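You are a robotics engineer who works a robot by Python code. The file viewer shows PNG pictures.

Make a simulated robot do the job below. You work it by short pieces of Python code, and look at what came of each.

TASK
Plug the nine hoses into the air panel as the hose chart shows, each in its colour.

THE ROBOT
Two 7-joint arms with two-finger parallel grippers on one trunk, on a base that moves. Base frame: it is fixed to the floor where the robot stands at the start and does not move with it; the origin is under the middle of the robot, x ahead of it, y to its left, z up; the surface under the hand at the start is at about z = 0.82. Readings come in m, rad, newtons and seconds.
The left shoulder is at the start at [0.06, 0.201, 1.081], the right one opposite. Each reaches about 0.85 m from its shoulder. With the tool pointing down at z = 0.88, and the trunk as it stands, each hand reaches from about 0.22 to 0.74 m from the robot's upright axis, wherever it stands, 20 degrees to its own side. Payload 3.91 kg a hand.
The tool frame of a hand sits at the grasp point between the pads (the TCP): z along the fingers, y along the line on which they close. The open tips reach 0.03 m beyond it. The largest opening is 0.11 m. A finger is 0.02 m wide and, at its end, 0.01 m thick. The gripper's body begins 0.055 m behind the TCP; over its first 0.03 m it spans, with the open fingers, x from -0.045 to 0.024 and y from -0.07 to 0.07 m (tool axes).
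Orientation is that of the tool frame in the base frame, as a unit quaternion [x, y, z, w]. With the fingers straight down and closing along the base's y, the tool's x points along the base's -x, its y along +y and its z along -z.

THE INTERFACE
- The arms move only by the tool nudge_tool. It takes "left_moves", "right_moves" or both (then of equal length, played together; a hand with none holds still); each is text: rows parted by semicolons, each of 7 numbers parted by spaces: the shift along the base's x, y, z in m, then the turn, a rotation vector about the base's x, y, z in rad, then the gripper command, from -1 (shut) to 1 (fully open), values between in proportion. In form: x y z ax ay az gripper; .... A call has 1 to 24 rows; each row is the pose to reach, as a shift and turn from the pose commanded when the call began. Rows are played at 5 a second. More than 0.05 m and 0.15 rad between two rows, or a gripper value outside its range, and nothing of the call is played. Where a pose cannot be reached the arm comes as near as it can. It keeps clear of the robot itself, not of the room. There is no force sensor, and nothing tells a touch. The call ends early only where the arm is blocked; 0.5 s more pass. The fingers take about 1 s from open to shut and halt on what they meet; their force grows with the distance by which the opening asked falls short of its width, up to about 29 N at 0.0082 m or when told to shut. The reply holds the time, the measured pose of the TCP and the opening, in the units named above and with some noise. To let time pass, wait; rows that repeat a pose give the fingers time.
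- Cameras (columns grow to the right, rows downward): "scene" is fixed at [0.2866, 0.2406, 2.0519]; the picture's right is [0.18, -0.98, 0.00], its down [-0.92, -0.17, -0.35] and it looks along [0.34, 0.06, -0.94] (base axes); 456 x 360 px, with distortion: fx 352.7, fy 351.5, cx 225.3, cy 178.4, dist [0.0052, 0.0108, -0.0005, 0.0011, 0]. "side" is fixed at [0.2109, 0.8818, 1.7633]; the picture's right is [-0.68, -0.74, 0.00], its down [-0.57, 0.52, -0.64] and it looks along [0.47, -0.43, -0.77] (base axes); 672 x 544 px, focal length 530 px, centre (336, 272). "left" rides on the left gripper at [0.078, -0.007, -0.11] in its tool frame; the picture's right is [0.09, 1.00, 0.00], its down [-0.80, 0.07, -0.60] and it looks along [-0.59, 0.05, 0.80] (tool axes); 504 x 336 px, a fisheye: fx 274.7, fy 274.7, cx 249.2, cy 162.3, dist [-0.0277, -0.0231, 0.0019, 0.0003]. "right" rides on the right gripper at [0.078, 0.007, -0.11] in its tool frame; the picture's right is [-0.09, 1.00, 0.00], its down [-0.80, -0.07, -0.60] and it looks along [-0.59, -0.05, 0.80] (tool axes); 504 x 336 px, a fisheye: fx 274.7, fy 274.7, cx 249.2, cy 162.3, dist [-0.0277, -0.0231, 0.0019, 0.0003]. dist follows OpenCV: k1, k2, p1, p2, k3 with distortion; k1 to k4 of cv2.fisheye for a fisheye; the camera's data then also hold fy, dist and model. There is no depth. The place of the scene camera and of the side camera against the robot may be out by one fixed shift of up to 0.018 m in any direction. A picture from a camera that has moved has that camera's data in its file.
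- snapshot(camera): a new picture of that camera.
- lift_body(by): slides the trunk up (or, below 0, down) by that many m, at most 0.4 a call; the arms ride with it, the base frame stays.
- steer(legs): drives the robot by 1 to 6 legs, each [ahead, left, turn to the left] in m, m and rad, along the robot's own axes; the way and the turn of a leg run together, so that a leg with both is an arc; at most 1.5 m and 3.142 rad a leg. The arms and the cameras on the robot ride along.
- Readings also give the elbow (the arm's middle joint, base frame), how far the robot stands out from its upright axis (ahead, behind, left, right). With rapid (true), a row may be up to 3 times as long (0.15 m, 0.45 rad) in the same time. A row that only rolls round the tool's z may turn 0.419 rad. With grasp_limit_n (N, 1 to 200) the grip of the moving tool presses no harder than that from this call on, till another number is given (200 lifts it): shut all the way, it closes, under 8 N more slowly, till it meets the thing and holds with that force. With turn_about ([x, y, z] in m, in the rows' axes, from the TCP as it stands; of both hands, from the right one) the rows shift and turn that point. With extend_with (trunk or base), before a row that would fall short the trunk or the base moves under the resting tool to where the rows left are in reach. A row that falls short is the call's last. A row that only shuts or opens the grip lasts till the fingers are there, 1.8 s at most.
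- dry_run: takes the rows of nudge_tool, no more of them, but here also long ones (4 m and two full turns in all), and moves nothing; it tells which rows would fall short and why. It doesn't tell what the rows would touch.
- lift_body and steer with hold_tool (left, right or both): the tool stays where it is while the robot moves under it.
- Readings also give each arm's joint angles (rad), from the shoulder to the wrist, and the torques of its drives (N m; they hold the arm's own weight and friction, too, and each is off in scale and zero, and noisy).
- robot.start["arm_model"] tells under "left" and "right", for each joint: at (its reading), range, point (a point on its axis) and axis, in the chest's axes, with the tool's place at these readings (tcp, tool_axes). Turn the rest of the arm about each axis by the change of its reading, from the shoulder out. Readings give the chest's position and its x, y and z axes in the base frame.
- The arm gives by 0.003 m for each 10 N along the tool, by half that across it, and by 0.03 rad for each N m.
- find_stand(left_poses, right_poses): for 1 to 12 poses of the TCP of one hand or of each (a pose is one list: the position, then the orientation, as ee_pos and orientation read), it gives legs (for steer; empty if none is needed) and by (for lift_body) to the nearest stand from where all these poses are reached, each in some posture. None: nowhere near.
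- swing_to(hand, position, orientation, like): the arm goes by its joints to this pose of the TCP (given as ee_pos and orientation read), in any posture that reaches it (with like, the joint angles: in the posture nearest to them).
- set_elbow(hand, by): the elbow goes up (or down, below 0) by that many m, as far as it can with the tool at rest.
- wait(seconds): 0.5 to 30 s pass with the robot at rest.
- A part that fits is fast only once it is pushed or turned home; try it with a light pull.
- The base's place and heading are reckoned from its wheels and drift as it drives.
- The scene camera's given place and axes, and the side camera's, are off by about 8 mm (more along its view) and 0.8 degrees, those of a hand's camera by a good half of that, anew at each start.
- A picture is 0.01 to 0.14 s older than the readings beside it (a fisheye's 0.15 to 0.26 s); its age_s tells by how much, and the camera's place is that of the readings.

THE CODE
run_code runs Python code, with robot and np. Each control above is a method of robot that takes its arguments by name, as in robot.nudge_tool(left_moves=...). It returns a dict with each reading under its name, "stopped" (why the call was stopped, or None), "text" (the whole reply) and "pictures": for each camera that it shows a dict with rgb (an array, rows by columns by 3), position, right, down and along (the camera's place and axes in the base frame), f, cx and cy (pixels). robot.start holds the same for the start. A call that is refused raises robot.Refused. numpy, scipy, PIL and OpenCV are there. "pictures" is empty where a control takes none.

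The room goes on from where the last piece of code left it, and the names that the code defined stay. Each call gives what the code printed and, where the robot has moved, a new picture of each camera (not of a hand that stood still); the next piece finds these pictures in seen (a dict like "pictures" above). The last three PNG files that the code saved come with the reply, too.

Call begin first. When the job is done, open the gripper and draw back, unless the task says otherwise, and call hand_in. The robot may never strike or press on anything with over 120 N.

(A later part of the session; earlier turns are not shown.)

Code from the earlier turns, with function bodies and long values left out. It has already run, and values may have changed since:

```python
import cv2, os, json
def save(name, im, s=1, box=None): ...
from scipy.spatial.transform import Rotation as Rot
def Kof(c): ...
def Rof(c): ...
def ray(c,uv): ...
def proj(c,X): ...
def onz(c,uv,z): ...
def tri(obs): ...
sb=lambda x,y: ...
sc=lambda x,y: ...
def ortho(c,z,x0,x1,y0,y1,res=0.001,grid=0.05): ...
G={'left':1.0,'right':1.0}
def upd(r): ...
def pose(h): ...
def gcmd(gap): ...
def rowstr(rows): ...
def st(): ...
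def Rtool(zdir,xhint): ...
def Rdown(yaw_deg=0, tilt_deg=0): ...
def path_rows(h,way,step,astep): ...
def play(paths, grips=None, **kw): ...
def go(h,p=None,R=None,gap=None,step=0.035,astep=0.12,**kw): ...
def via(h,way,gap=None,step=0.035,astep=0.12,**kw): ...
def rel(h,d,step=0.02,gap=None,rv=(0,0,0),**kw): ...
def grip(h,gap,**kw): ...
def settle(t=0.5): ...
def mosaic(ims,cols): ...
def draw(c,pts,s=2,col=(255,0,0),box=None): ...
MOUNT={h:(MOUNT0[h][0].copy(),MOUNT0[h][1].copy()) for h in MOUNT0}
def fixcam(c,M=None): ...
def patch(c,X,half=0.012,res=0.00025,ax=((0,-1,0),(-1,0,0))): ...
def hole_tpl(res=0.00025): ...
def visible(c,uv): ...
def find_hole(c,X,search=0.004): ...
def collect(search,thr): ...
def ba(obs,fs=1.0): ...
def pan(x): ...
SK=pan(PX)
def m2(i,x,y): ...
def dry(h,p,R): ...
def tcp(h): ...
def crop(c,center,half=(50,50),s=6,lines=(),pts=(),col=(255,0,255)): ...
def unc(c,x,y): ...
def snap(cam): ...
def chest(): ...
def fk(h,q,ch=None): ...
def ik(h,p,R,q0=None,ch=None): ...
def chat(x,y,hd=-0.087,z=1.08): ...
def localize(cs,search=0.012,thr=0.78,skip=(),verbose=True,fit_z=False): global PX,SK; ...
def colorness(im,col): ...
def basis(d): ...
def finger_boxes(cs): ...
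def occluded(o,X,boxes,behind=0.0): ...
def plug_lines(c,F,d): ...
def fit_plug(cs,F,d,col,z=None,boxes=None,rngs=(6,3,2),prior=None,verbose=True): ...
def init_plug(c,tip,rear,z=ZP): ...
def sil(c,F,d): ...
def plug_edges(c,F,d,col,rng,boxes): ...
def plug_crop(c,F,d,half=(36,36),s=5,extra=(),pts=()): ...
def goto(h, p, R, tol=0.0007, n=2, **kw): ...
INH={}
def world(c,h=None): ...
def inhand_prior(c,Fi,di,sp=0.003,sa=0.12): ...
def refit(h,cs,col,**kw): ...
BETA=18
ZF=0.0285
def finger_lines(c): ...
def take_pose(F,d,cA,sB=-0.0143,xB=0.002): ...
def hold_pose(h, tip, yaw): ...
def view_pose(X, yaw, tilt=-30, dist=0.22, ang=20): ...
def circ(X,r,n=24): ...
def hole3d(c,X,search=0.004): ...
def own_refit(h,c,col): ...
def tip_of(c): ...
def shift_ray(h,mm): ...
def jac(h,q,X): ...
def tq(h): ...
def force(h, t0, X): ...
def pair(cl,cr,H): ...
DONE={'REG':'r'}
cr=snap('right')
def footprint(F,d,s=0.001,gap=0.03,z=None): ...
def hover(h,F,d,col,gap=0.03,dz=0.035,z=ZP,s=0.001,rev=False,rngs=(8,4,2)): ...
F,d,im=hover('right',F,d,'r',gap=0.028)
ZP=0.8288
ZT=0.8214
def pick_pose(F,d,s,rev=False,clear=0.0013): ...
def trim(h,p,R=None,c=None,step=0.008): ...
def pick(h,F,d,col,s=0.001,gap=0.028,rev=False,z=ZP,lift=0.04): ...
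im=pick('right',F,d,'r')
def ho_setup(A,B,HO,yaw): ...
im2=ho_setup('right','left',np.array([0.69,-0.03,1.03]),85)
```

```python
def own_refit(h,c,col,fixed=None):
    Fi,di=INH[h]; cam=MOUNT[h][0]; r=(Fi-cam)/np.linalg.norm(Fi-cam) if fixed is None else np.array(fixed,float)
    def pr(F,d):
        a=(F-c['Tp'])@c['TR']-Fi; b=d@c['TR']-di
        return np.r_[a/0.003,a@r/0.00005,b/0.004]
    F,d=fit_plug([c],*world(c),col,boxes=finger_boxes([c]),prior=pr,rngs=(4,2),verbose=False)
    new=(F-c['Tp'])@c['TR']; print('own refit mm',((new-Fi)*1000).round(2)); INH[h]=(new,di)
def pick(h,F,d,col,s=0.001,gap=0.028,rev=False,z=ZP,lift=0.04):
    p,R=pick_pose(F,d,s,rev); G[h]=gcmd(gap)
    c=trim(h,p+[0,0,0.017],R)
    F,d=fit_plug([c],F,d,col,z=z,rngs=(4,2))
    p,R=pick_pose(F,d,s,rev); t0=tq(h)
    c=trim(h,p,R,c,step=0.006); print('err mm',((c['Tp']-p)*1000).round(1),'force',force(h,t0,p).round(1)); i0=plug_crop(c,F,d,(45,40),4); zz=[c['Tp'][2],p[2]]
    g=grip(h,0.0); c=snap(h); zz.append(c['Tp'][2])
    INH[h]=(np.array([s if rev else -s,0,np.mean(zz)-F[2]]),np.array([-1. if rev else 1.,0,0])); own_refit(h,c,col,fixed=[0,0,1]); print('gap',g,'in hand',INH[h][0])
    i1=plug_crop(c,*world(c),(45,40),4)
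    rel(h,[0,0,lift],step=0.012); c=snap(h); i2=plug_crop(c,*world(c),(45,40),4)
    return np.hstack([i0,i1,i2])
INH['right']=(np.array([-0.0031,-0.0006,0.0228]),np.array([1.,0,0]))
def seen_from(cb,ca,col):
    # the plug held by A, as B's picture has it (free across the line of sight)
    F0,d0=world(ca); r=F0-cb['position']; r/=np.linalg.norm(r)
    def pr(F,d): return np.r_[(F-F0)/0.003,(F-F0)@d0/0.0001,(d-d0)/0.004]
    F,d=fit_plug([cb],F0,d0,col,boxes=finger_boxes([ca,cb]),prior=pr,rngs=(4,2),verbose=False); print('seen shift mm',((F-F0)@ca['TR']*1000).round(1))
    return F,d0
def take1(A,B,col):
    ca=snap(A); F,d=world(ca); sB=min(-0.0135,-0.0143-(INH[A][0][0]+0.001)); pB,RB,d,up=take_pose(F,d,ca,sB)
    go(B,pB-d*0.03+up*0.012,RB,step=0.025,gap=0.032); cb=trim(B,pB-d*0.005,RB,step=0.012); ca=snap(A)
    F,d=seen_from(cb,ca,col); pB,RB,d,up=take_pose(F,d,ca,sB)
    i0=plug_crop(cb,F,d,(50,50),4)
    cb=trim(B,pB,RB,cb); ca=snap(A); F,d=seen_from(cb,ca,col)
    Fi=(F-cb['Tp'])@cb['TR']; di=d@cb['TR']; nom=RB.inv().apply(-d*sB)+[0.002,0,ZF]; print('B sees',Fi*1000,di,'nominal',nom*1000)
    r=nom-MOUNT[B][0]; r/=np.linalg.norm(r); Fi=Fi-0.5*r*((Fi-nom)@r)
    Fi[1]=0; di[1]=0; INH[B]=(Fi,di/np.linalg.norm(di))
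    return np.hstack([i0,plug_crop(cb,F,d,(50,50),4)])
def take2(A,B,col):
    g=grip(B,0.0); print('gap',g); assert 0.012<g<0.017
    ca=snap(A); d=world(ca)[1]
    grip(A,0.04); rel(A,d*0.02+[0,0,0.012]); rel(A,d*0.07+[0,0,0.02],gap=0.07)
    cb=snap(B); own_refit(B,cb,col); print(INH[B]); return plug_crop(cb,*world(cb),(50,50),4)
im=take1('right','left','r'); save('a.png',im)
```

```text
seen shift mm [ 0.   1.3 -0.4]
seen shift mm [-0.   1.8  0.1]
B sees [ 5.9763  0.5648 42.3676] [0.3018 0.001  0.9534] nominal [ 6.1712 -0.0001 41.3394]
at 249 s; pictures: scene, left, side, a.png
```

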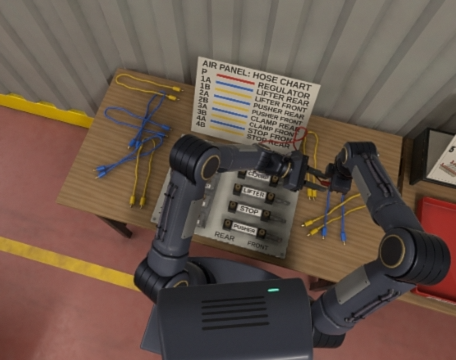

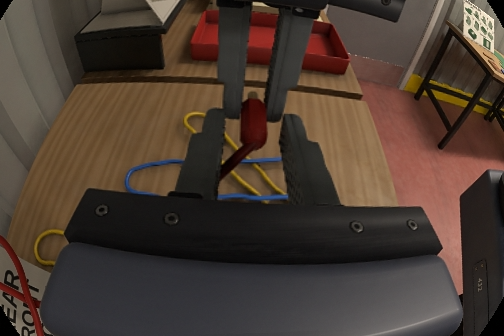

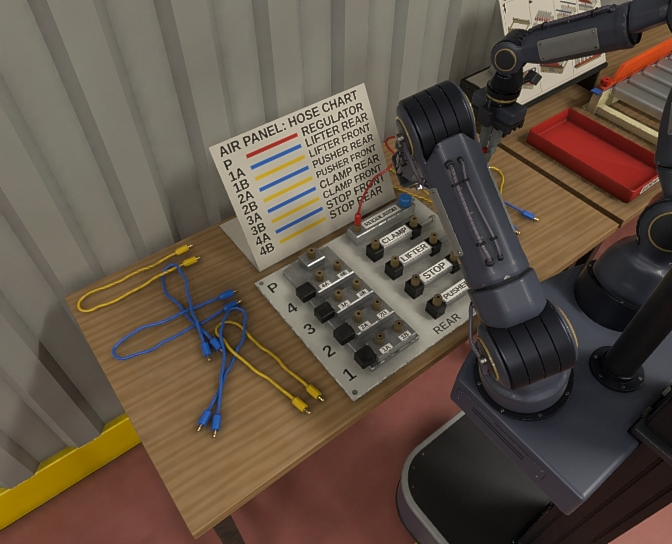

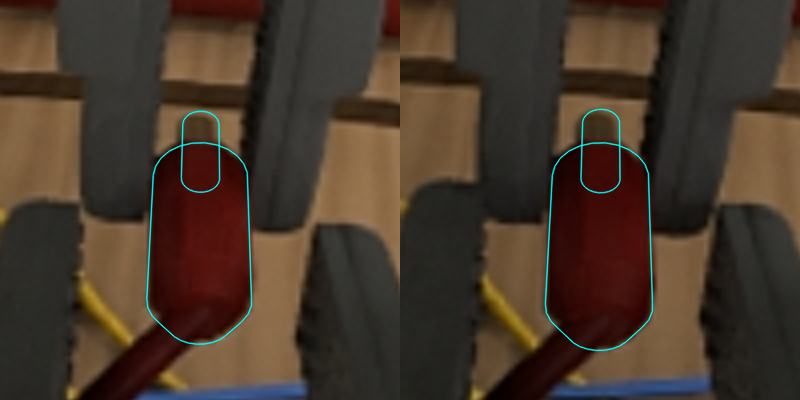

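```python
im=take2('right','left','r')
k='P'
via('left',[hold_pose('left',[0.70,0.14,1.03],10),hold_pose('left',[0.72,0.33,1.02],-5),hold_pose('left',SK[k]+[-0.02,0,0.045],-5)],step=0.025,astep=0.1)
c=snap('left'); own_refit('left',c,'r')
save('a.png',np.hstack([im,plug_crop(c,*world(c),(50,50),4,[circ(SK[k],0.008)])]))
```

```text
gap 0.0137
own refit mm [ 0.01  0.07 -0.  ]
(array([0.0062, 0.0001, 0.0419]), array([0.3018, 0.    , 0.9534]))
own refit mm [0.24 0.02 0.11]
at 262 s; pictures: scene, right, left, side, a.png
```

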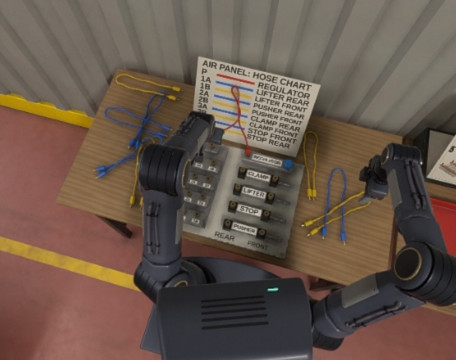

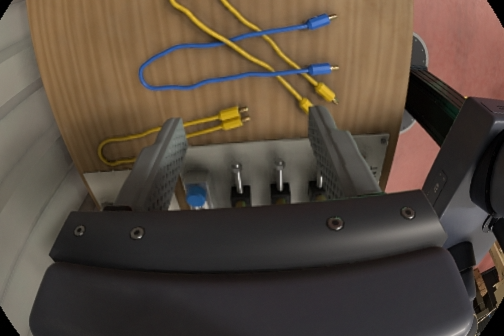

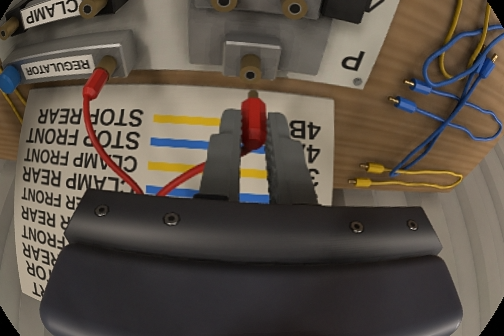

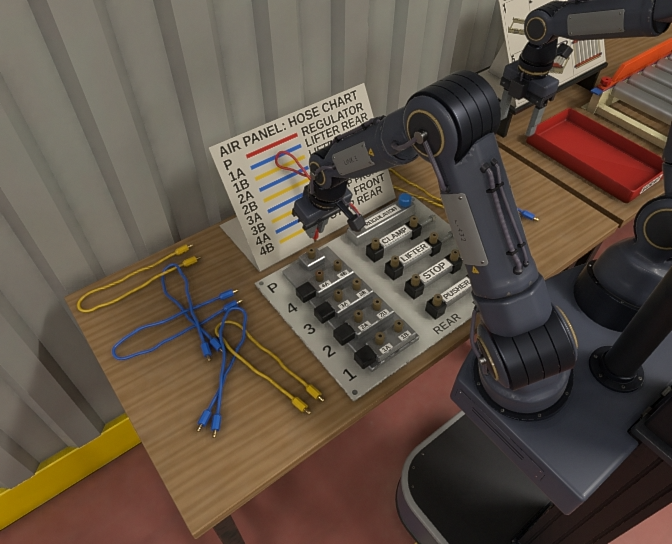

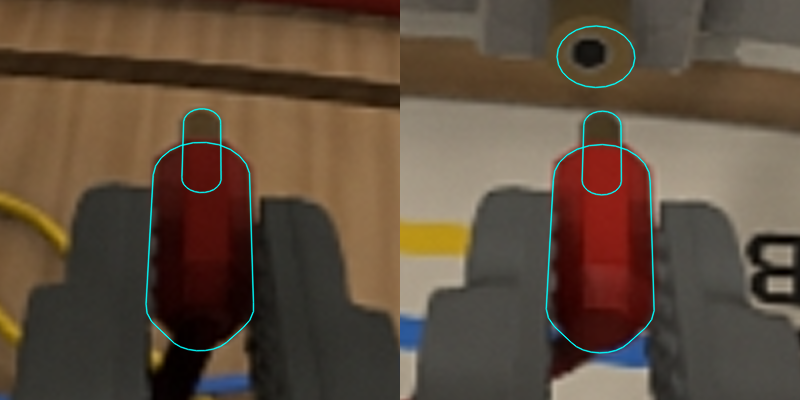

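```python
LOG=[]
def align(h,k,col,yaw,hs=(0.016,0.012,0.009),search=0.005):
    X=SK[k]; go(h,*hold_pose(h,X+[0,0,hs[0]],yaw),step=0.012)
    D=np.zeros(3); E=[]; Hs=[]
    for i,z in enumerate(list(hs[1:])+[None]):
        c=snap(h)
        if i==0: own_refit(h,c,col)
        H,s=hole3d(c,X,search)
        if H is None or s<0.65:
            print('hole not seen',s)
            if not E: return None,plug_crop(c,*world(c),(45,45),4,[circ(X,0.008)])
        else:
            E.append(H-tip_of(c)+D); Hs.append(H); print('hole off',((H-SK[k])*1000).round(1),'score %.2f'%s,'rel',(E[-1]*1000).round(1),'lean',world(c)[1].round(3))
        if z is not None:
            m=np.mean(E,0)+[0,0,z]-D; rel(h,m); D+=m
    w=np.arange(1,len(E)+1.); e=np.average(E,axis=0,weights=w)-D; H=np.mean(Hs,0)
    return (e,H),plug_crop(c,*world(c),(45,45),4,[circ(Hs[-1],0.0035),circ(Hs[-1],0.008)])
def push(h,k,eH,fmax=24):
    e,H=eH; rel(h,e+[0,0,0.002]); t0=tq(h); zc=0.002; ims=[]; dep=[]
    def step(dz):
        nonlocal zc
        rel(h,[0,0,-dz],step=0.003); zc-=dz; c=snap(h); f=force(h,t0,H); d=(tip_of(c)-H)*1000; dep.append(d[2])
        print('cmd %.1f'%(zc*1000),'tip',d.round(1),'F',f.round(1)); return c,f,d
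    shot=lambda c: crop(c,proj(c,c['Tp']+c['TR']@INH[h][0]),(26,30),5)
    c,f,d=step(0.006); ims.append(shot(c))
    if f[2]<-7 and d[2]>-2.5:
        print('BLOCKED at the mouth'); rel(h,[0,0,0.012]); return False,np.hstack(ims)
    c,f,d=step(0.004); ims.append(shot(c))
    if f[2]<-11 and d[2]>-3.5:
        print('BLOCKED at the mouth'); rel(h,[0,0,0.016]); return False,np.hstack(ims)
    c,f,d=step(0.006)
    for i in range(7):
        c,f,d=step(0.003)
        if f[2]<-fmax: break
    ims.append(shot(c)); seat=np.mean(dep[-2:]); ok=seat<-12.3 and f[2]<-fmax+3
    rel(h,[0,0,min(0.012,(-f[2]-3)/2300)],step=0.004); f=force(h,t0,H); c=snap(h); ims.append(shot(c)); print('eased',f.round(1),'seat depth',round(seat,1),'OK' if ok else 'NOT SEATED')
    LOG.append((k,h,seat,f)); return ok,np.hstack(ims)
def release(h,k,col,yaw,gap=0.028,back=(0.022,0.025),far=(0.04,0.05)):
    grip(h,gap); b=Rdown(yaw).apply([1,0,0]); up=np.array([0,0,1.])
    rel(h,b*back[0]+up*back[1],step=0.012); c=snap(h); i1=crop(c,proj(c,SK[k]+[0,0,0.012]),(30,37),4)
    rel(h,b*far[0]+up*far[1]); c=snap(h); DONE[k]=col
    return np.hstack([i1,crop(c,proj(c,SK[k]+[0,0,0.012]),(30,37),4)])
def hcat(ims):
    H=max(i.shape[0] for i in ims); return np.hstack([np.pad(i,((0,H-i.shape[0]),(0,0),(0,0))) for i in ims])
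shift_ray('left',-0.8)
eH,i0=align('left','P','r',-5); ok,i1=push('left','P',eH); save('a.png',hcat([i0,i1]))
```

```text
own refit mm [-0.01 -0.01 -0.  ]
hole off [-0.9 -2.6  0. ] score 0.84 rel [ -1.3  -2.3 -15.3] lean [ 0.005  0.001 -1.   ]
hole off [-2.1 -2.3  0. ] score 0.84 rel [ -1.6  -2.  -15.4] lean [ 0.003  0.002 -1.   ]
hole off [-4.5 -0.2  0. ] score 0.86 rel [ -3.9  -0.9 -14.9] lean [ 0.002  0.003 -1.   ]
cmd -4.0 tip [-0.5 -0.7 -1.2] F [ 0.1 -1.4 -3.3]
cmd -8.0 tip [-0.3  0.1 -3.7] F [-0.2 -1.4 -4.8]
cmd -14.0 tip [-0.1 -0.6 -9.5] F [-1.9 -1.4 -7.9]
cmd -17.0 tip [  0.7  -0.3 -10.1] F [  0.1  -2.7 -13.8]
cmd -20.0 tip [  0.8  -0.2 -13.9] F [ -0.1  -1.9 -12.3]
cmd -23.0 tip [  0.8  -0.2 -14.2] F [  1.8  -1.3 -17.2]
cmd -26.0 tip [  0.9  -0.4 -14.3] F [  4.2  -1.7 -25.4]
eased [-3.4 -2.   0.6] seat depth -14.2 OK
at 269 s; pictures: scene, left, side, a.png
```

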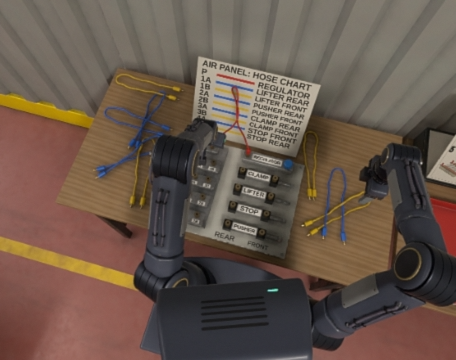

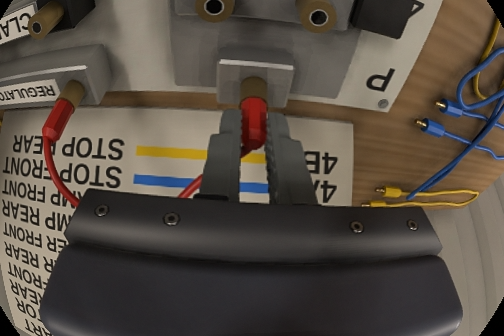

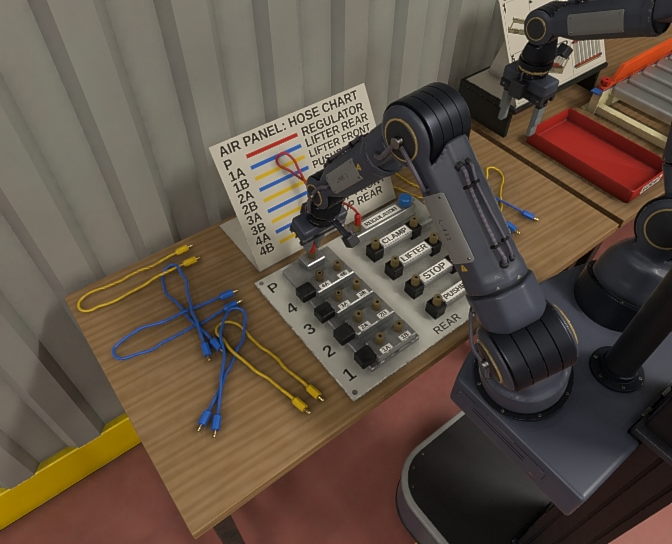

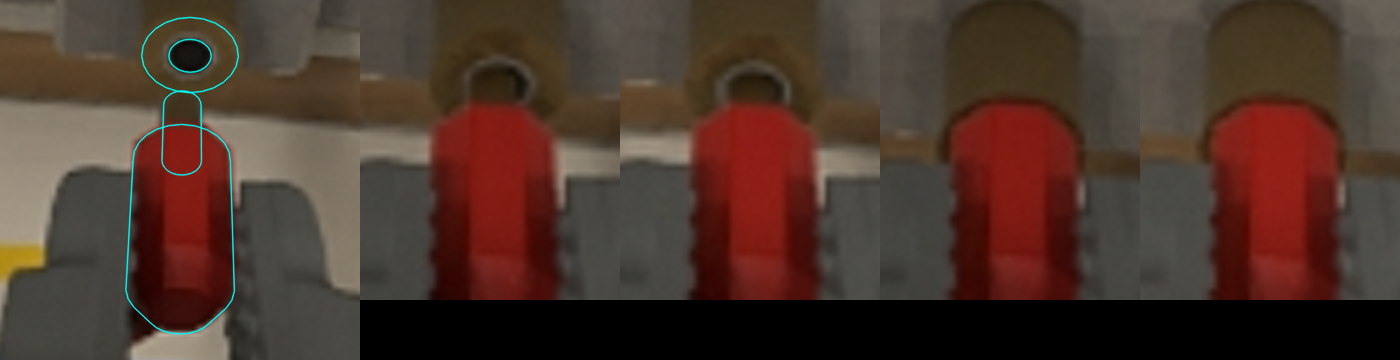

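```python
im=release('left','P','r',-5)
go('left',[0.62,0.42,1.08],Rdown(-5,0))
go('right',[0.68,-0.07,0.97],Rdown(-5,0),gap=0.10); settle(); cr=snap('right')
save('a.png',hcat([im,cv2.resize(cr['rgb'][:210,60:440],None,fx=3,fy=3,interpolation=cv2.INTER_CUBIC)]))
```

```text
at 278 s; pictures: scene, right, left, side, a.png
```

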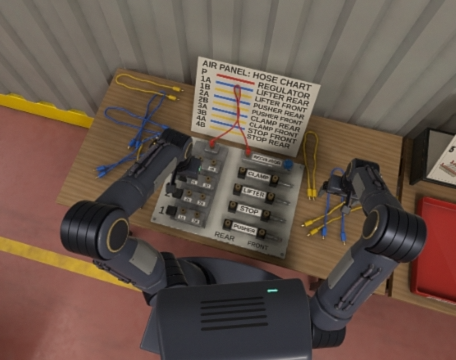

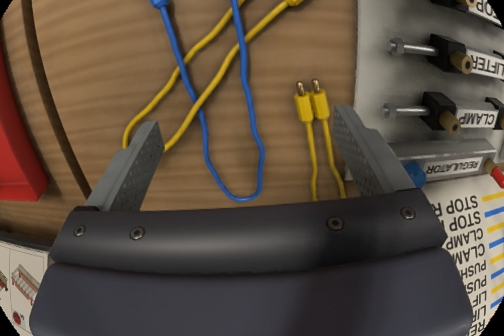

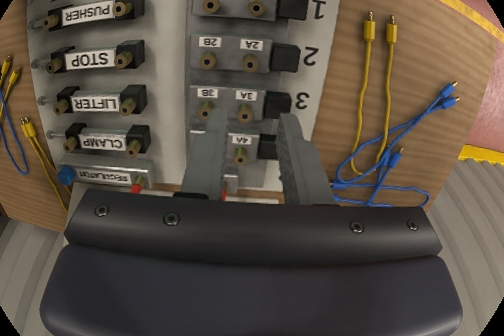

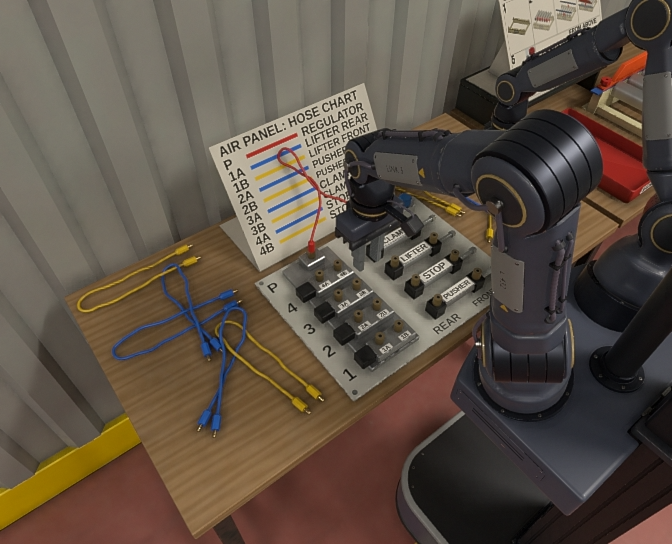

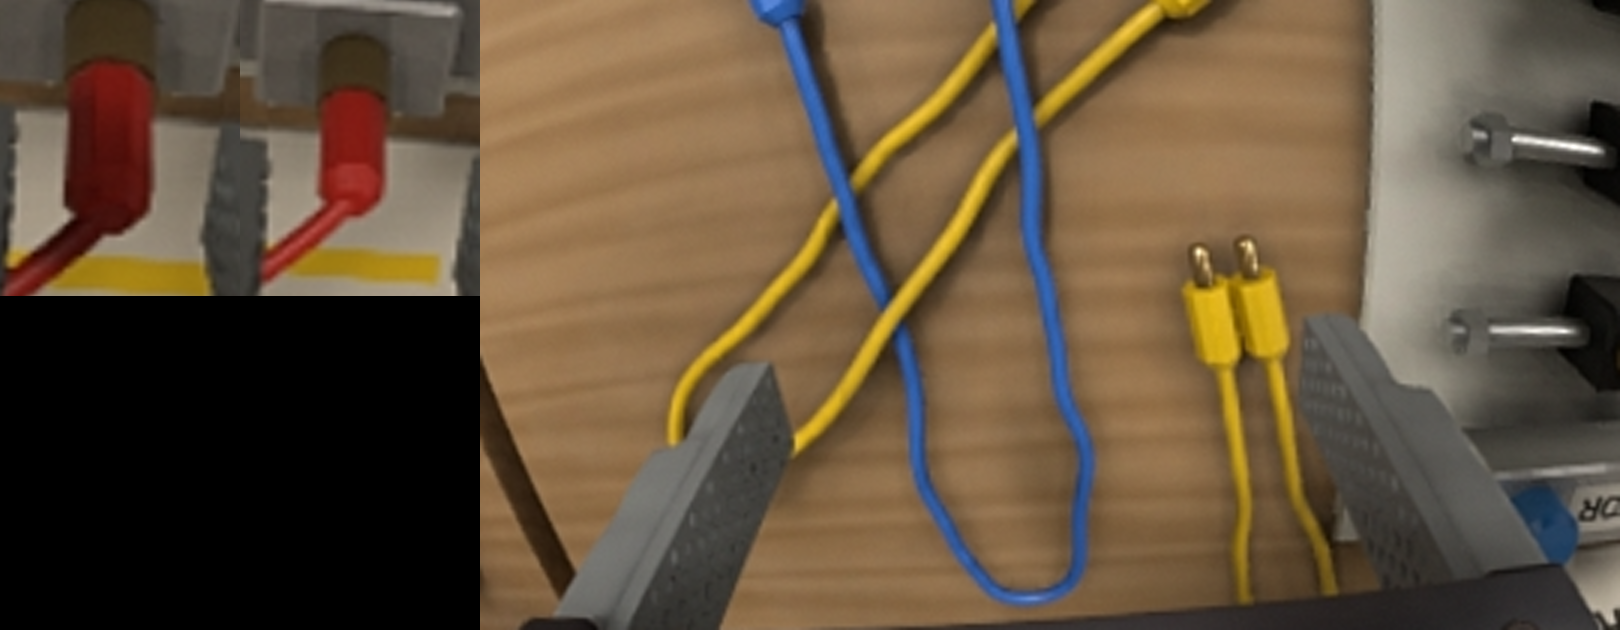

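```python
go('right',[0.76,-0.015,0.93],Rdown(-5,0),gap=0.10); settle(); cr=snap('right')
save('a.png',ortho(cr,0.825,0.68,0.86,-0.12,0.08,res=0.00025,grid=0.02))
```

```text
at 279 s; pictures: scene, right, side, a.png
```

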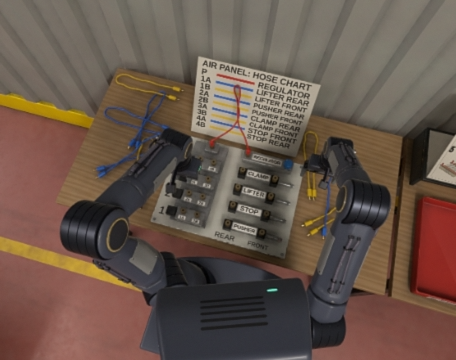

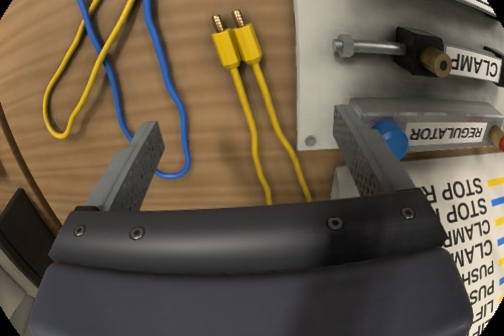

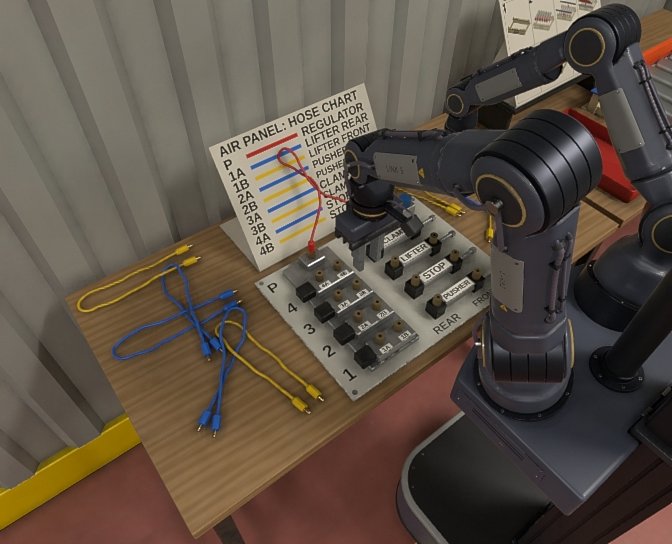

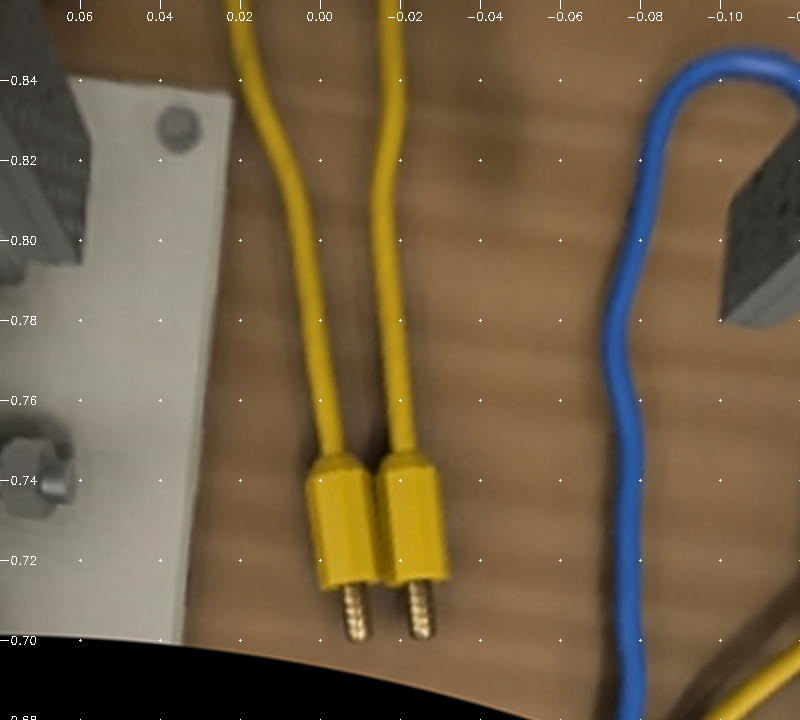

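```python
R=Rdown(3,0); zt=ZT+ZF+0.001
go('right',[0.774,-0.0238,zt+0.02],R,gap=0.02); settle(); c=snap('right')
fp=footprint(np.array([0.774,-0.0238,ZT]),R.apply([1,0,0]),0,0.02)
i0=crop(c,proj(c,[0.774,-0.0238,ZT]),(50,45),4,fp,col=(0,255,255)); save('a.png',i0)
```

```text
at 281 s; pictures: scene, right, side, a.png
```

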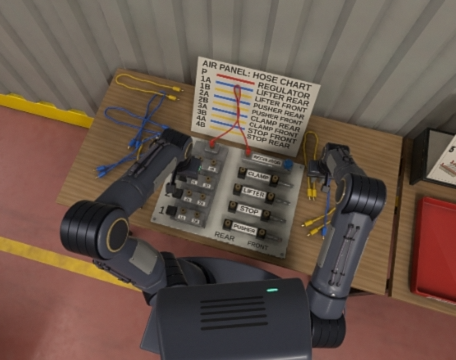

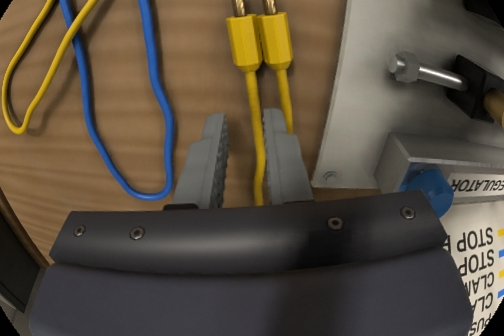

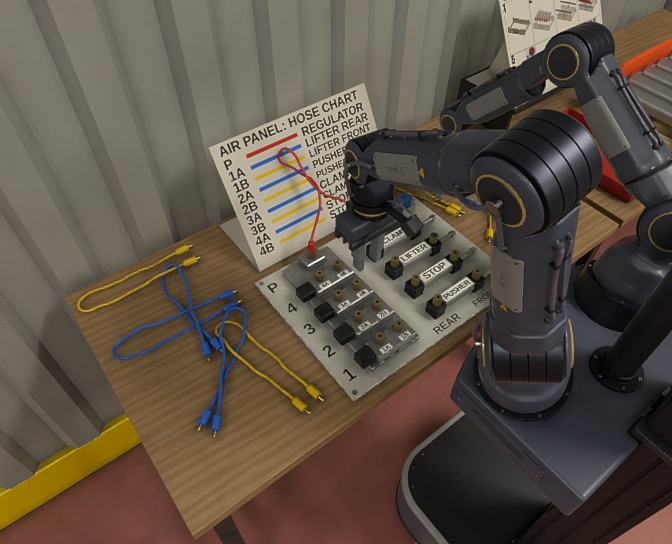

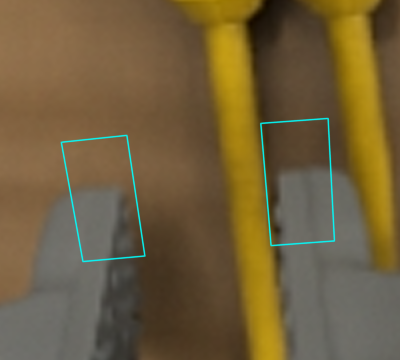

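```python
t0=tq('right'); c=trim('right',[0.774,-0.0233,zt],R,c,step=0.006); print(c['Tp'],force('right',t0,c['Tp']).round(1))
grip('right',0.007); rel('right',[0,-0.024,0],step=0.008); grip('right',0.018); rel('right',[0,0,0.03])
F,d,im=hover('right',np.array([0.7145,-0.0075,ZP]),np.array([-1,-0.1,0]),'y',gap=0.028); save('a.png',im)
```

```text
[ 0.7741 -0.0239  0.8517] [ 0.  -0.2  0.7]
plug F [ 0.7131 -0.0071  0.828 ] d [-0.987 -0.161  0.   ] edges [34] rms 0.12 bias 0.73
at 287 s; pictures: scene, right, side, a.png
```

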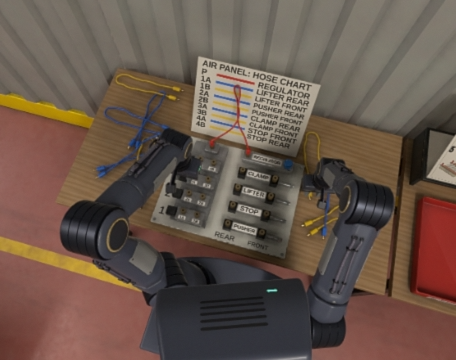

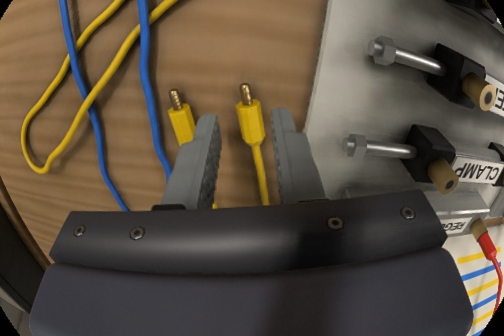

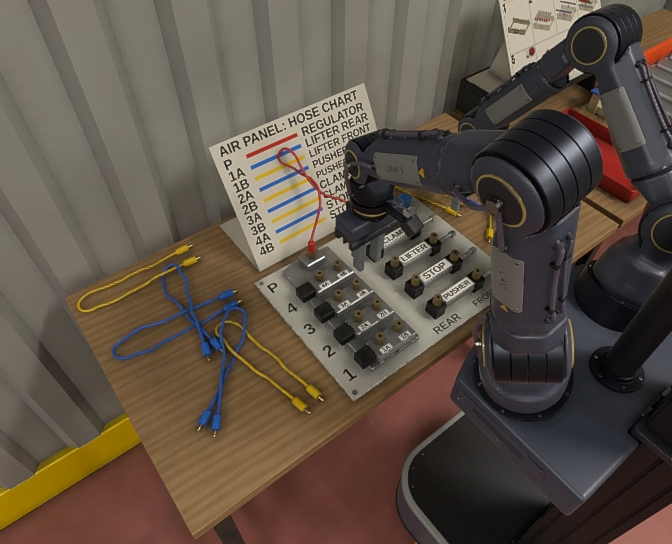

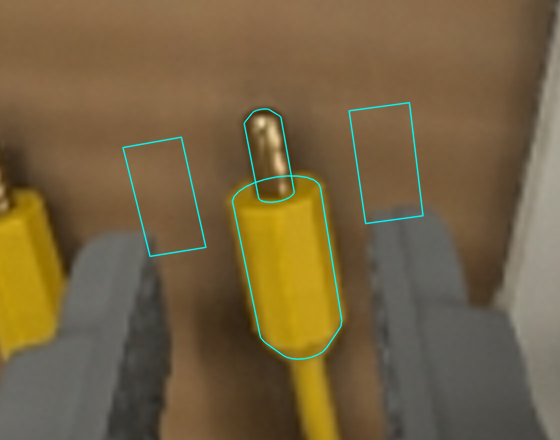

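```python
im=pick('right',F,d,'y')
go('right',[0.70,-0.02,0.98],Rdown(25),step=0.025)
im2=ho_setup('right','left',np.array([0.68,-0.02,1.03]),85)
im3=take1('right','left','y')
save('a.png',hcat([im[:,360:],im2])); save('b.png',im3)
```

```text
plug F [ 0.7145 -0.0084  0.8288] d [-0.985 -0.174  0.   ] edges [34] rms 0.19 bias 0.68
err mm [-0.4 -0.6  1.9] force [-0.1 -0.6  1.6]
own refit mm [ 1.07 -1.01  0.  ]
gap 0.0142 in hand [ 0.0001 -0.001   0.0238]
seen shift mm [-0.   1.6  1.9]
seen shift mm [-0.   1.8  0.5]
B sees [ 7.2248 -0.1215 42.8968] [ 0.3028 -0.006   0.953 ] nominal [ 6.7491  0.0002 43.1161]
at 304 s; pictures: scene, right, left, side, a.png, b.png
```

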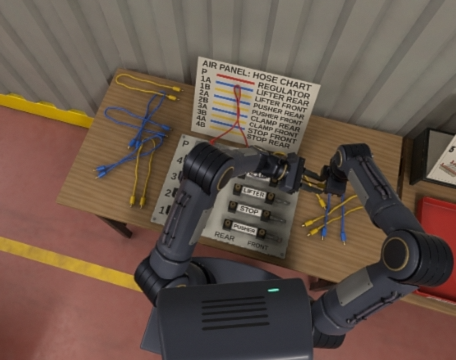

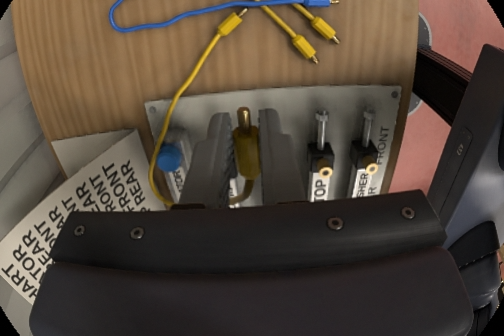

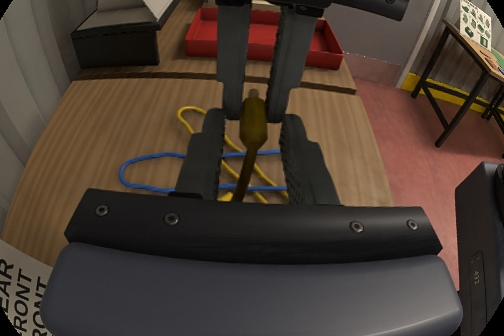

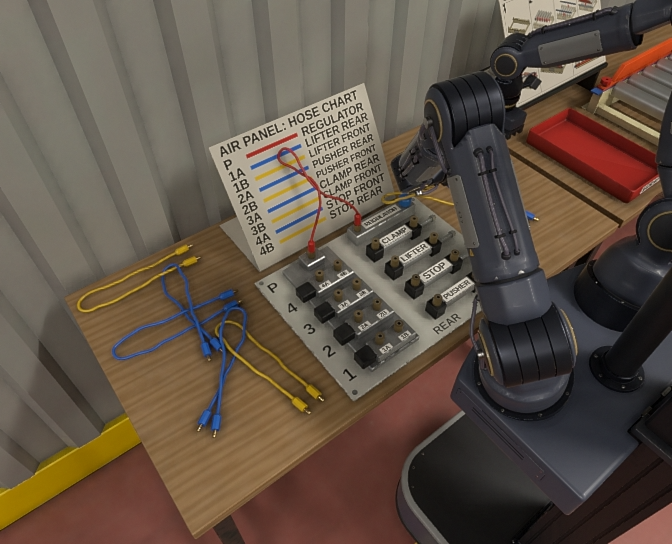

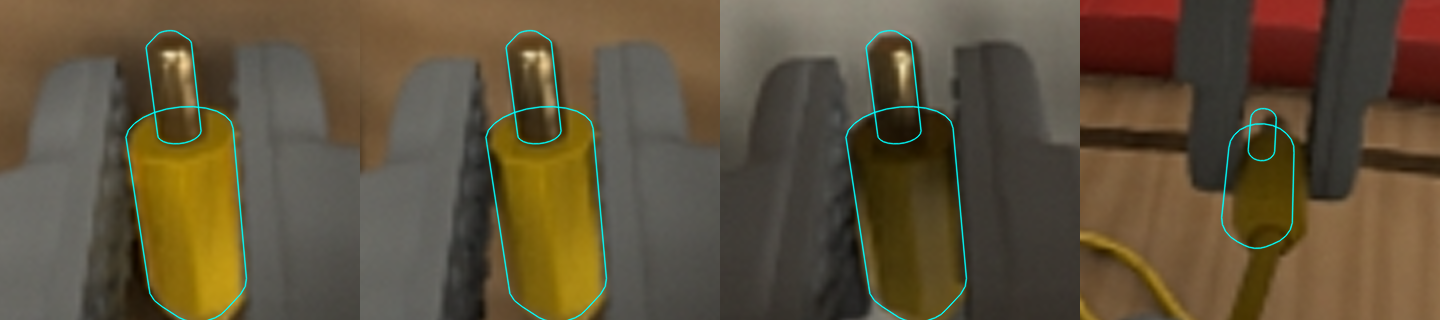

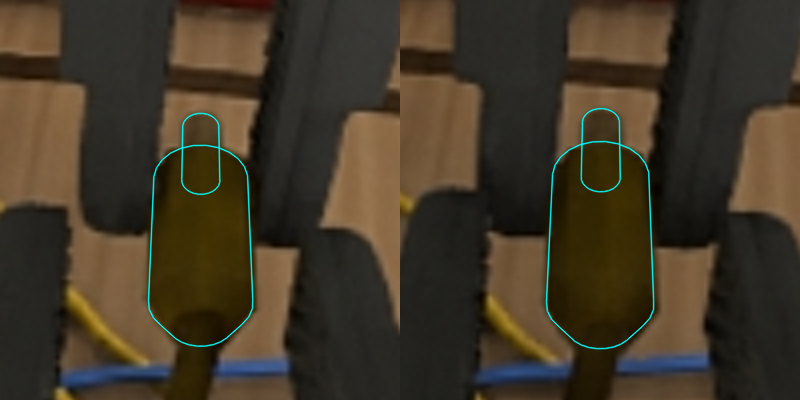

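```python
def align(h,k,col,yaw,hs=(0.016,0.011,0.009),search=0.005):
    X=SK[k]; go(h,*hold_pose(h,X+[0,0,hs[0]],yaw),step=0.012)
    D=np.zeros(3); E=[]; Hs=[]
    for i,z in enumerate(list(hs[1:])+[None]):
        settle(); c=snap(h)
        if i==0: own_refit(h,c,col)
        H,s=hole3d(c,X,search)
        if H is None or s<0.65:
            print('hole not seen',s)
            if not E: return None,plug_crop(c,*world(c),(45,45),4,[circ(X,0.008)])
        else:
            E.append(H-tip_of(c)+D); Hs.append(H); print('hole off',((H-SK[k])*1000).round(1),'score %.2f'%s,'rel',(E[-1]*1000).round(1),'lean',world(c)[1].round(3))
        if z is not None:
            m=np.mean(E,0)+[0,0,z]-D; rel(h,m); D+=m
    w=np.arange(1,len(E)+1.); e=np.average(E,axis=0,weights=w)-D; H=np.mean(Hs,0)
    return (e,H),plug_crop(c,*world(c),(45,45),4,[circ(Hs[-1],0.0035),circ(Hs[-1],0.008)])
im=take2('right','left','y'); shift_ray('left',-0.6)
k='4B'
via('left',[hold_pose('left',[0.68,0.12,1.04],10),hold_pose('left',[0.70,0.28,1.0],-5),hold_pose('left',SK[k]+[-0.015,0,0.04],-5)],step=0.025,astep=0.1)
eH,i0=align('left',k,'y',-5); save('a.png',hcat([im,i0]))
```

```text
gap 0.0145
own refit mm [-0.5   0.15 -0.24]
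(array([0.0066, 0.0002, 0.0428]), array([0.3028, 0.    , 0.9531]))
own refit mm [ 0.37 -0.01  0.17]
hole off [-0.6 -1.2  0. ] score 0.83 rel [ -0.8  -0.8 -15.9] lean [ 0.006 -0.007 -1.   ]
hole off [-1.3 -1.9  0. ] score 0.83 rel [ -1.3  -0.6 -15.6] lean [ 0.007 -0.007 -1.   ]
hole off [-1.5 -2.6  0. ] score 0.84 rel [ -1.4  -0.4 -14.6] lean [ 0.006 -0.008 -1.   ]
at 326 s; pictures: scene, right, left, side, a.png
```

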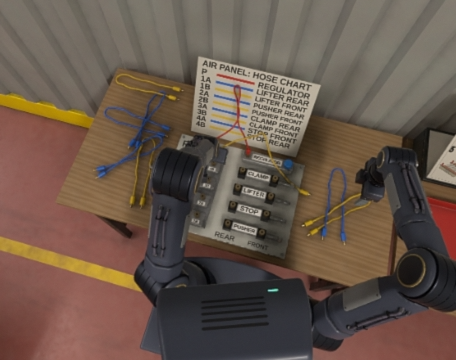

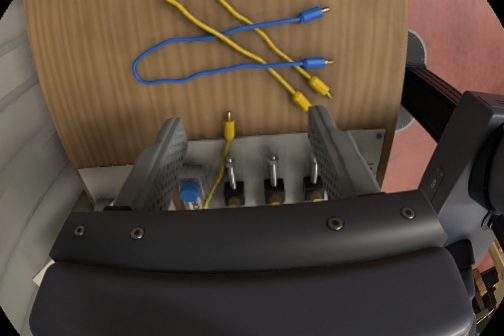

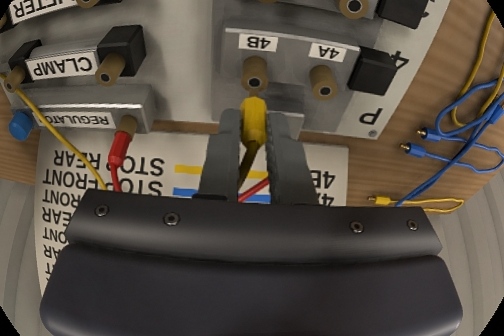

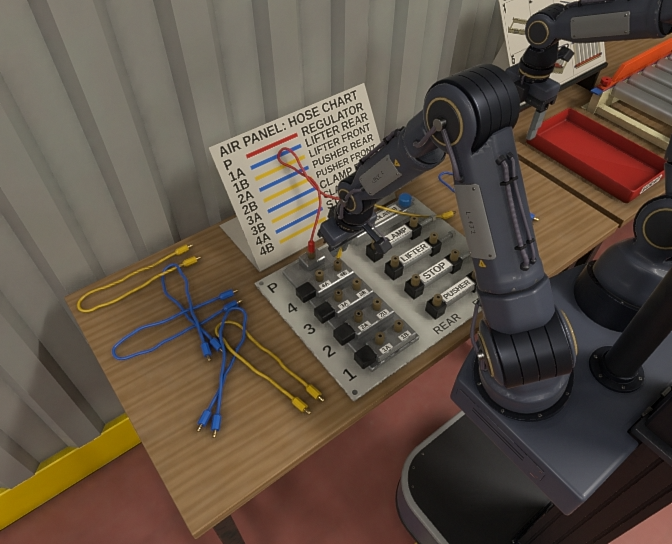

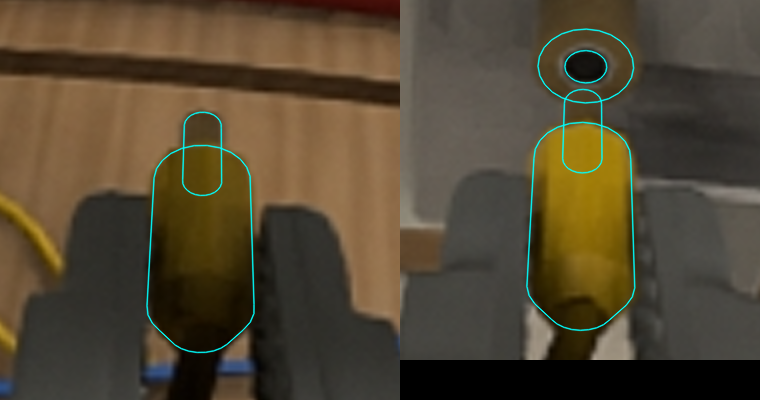

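```python
ok,i1=push('left',k,eH)
if ok:
    i2=release('left',k,'y',-5); go('left',[0.62,0.36,1.10],Rdown(10,10))
    go('right',[0.73,-0.04,0.95],Rdown(85,0),gap=0.06); settle(); cr=snap('right')
    save('a.png',hcat([i1,i2])); save('b.png',cr['rgb'][:210,100:400],3)
else: save('a.png',i1)
```

```text
cmd -4.0 tip [-0.  -0.6 -3.1] F [-1.2 -0.8 -2. ]
cmd -8.0 tip [-0.7  0.1 -5.7] F [-3.8 -0.1 -1. ]
cmd -14.0 tip [ -0.2   0.6 -11.2] F [-2.6 -0.1 -8. ]
cmd -17.0 tip [  0.9  -0.9 -14.3] F [-2.4 -0.5 -8. ]
cmd -20.0 tip [  1.    0.5 -15.6] F [-2.5 -0.9 -9.5]
cmd -23.0 tip [  1.    0.4 -15.6] F [  0.1  -1.3 -18.5]
cmd -26.0 tip [  1.4  -1.1 -15.9] F [  1.1  -1.8 -23.6]
cmd -29.0 tip [  0.5  -0.9 -18. ] F [  0.9  -2.1 -27.5]
eased [-6.5 -0.3  1.5] seat depth -16.9 OK
at 343 s; pictures: scene, right, left, side, a.png, b.png
```

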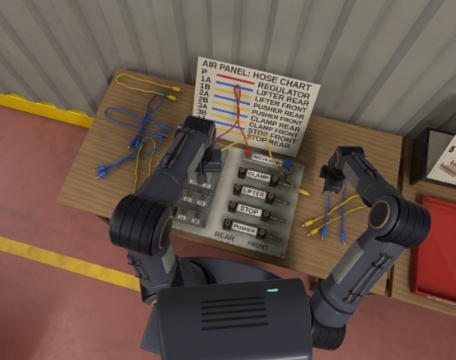

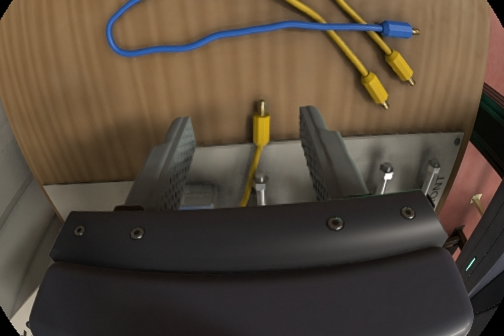

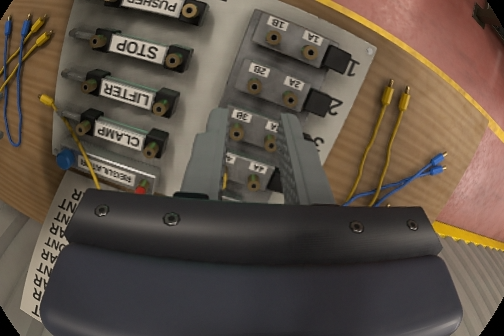

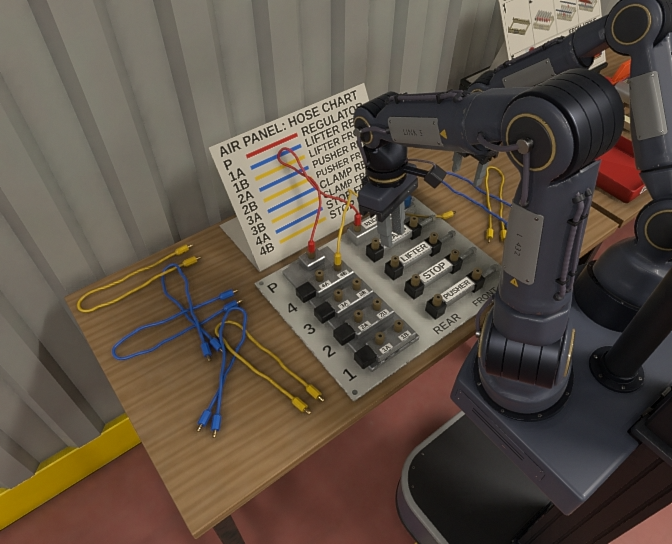

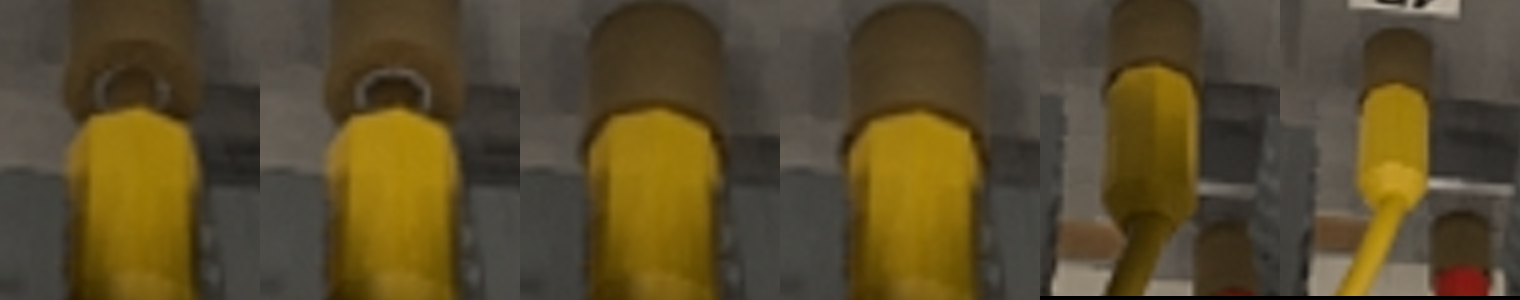

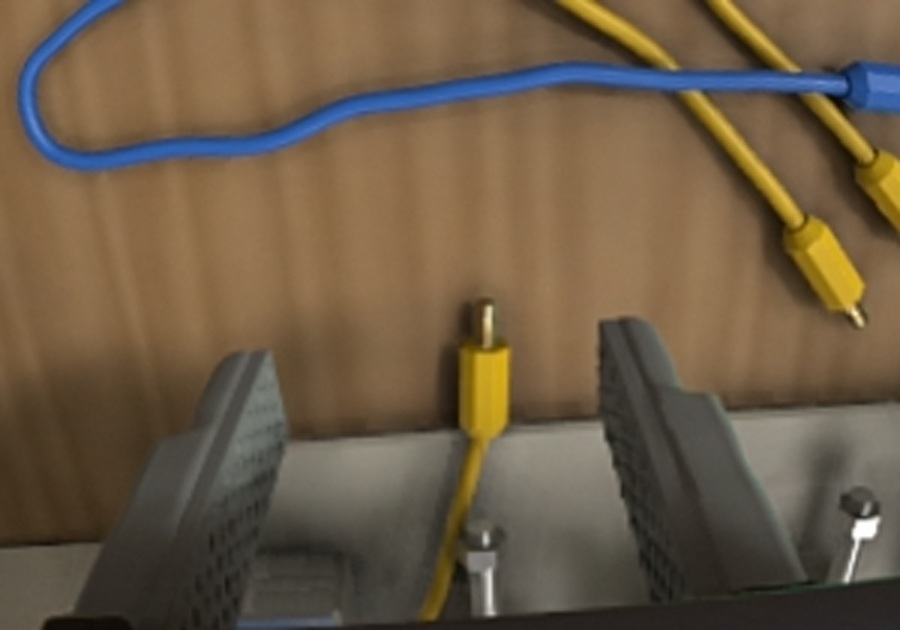

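```python
def hover(h,F,d,col,gap=0.028,dz=0.035,z=ZP,s=0.001,rev=False,rngs=(8,4,2)):
    p,R=pick_pose(F,d,s,rev); go(h,p+[0,0,dz],R,gap=gap); c=snap(h)
    F,d=fit_plug([c],F,d,col,z=z,rngs=rngs)
    return F,d,plug_crop(c,F,d,(70,55),4,footprint(F,d,s,gap))
F,d=fit_plug([cr],*init_plug(cr,(100+485/3,298/3),(484/3+100,440/3),ZP),'y',z=ZP)
cl=snap('left'); cs=snap('side')
F,d,im=hover('right',F,d,'y'); save('a.png',hcat([im,plug_crop(cl,F,d,(22,22),10),plug_crop(cs,F,d,(22,22),10)]))
```

```text
plug F [0.7251 0.0024 0.8288] d [-0.176 -0.984  0.   ] edges [34] rms 0.32 bias 0.22
plug F [0.7239 0.0019 0.8288] d [-0.189 -0.982  0.   ] edges [33] rms 0.18 bias 0.14
at 344 s; pictures: scene, right, side, a.png
```

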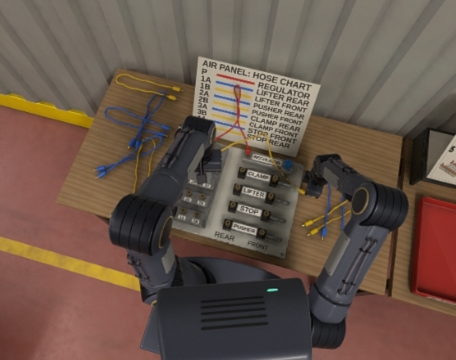

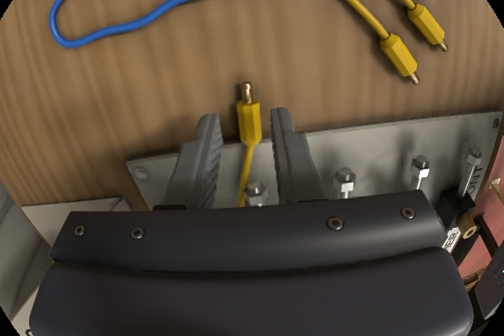

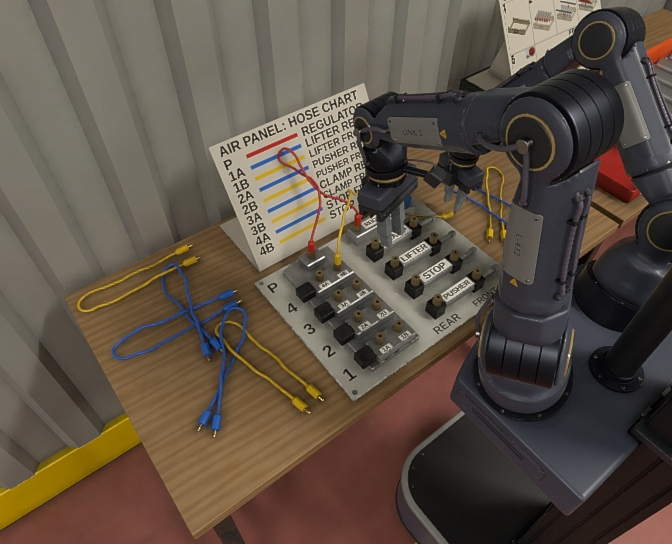

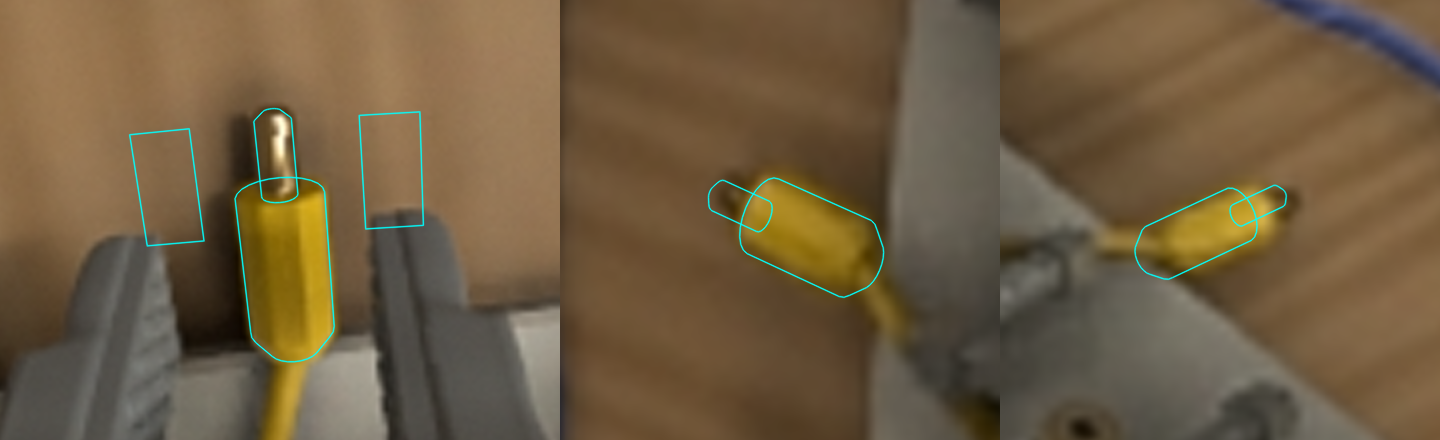

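```python
im=pick('right',F,d,'y')
go('right',[0.70,0.0,1.0],Rdown(85),step=0.025)
im2=ho_setup('right','left',np.array([0.66,0.0,1.04]),85)
im3=take1('right','left','y')
save('a.png',hcat([im[:,720:],im2[:,360:],im3]))
```

```text
plug F [0.7242 0.001  0.8288] d [-0.188 -0.982  0.   ] edges [27] rms 0.21 bias 0.05
err mm [ 0.3 -0.6  2. ] force [-0.3 -0.1  0.5]
own refit mm [-0. -0. -0.]
gap 0.0135 in hand [-0.001  -0.      0.0233]
seen shift mm [-0.   3.   1.5]
seen shift mm [ 0.   3.5 -0.3]
B sees [ 9.5033  1.4317 40.1328] [0.2993 0.0005 0.9542] nominal [ 6.4179 -0.0001 42.1004]
at 358 s; pictures: scene, right, left, side, a.png
```

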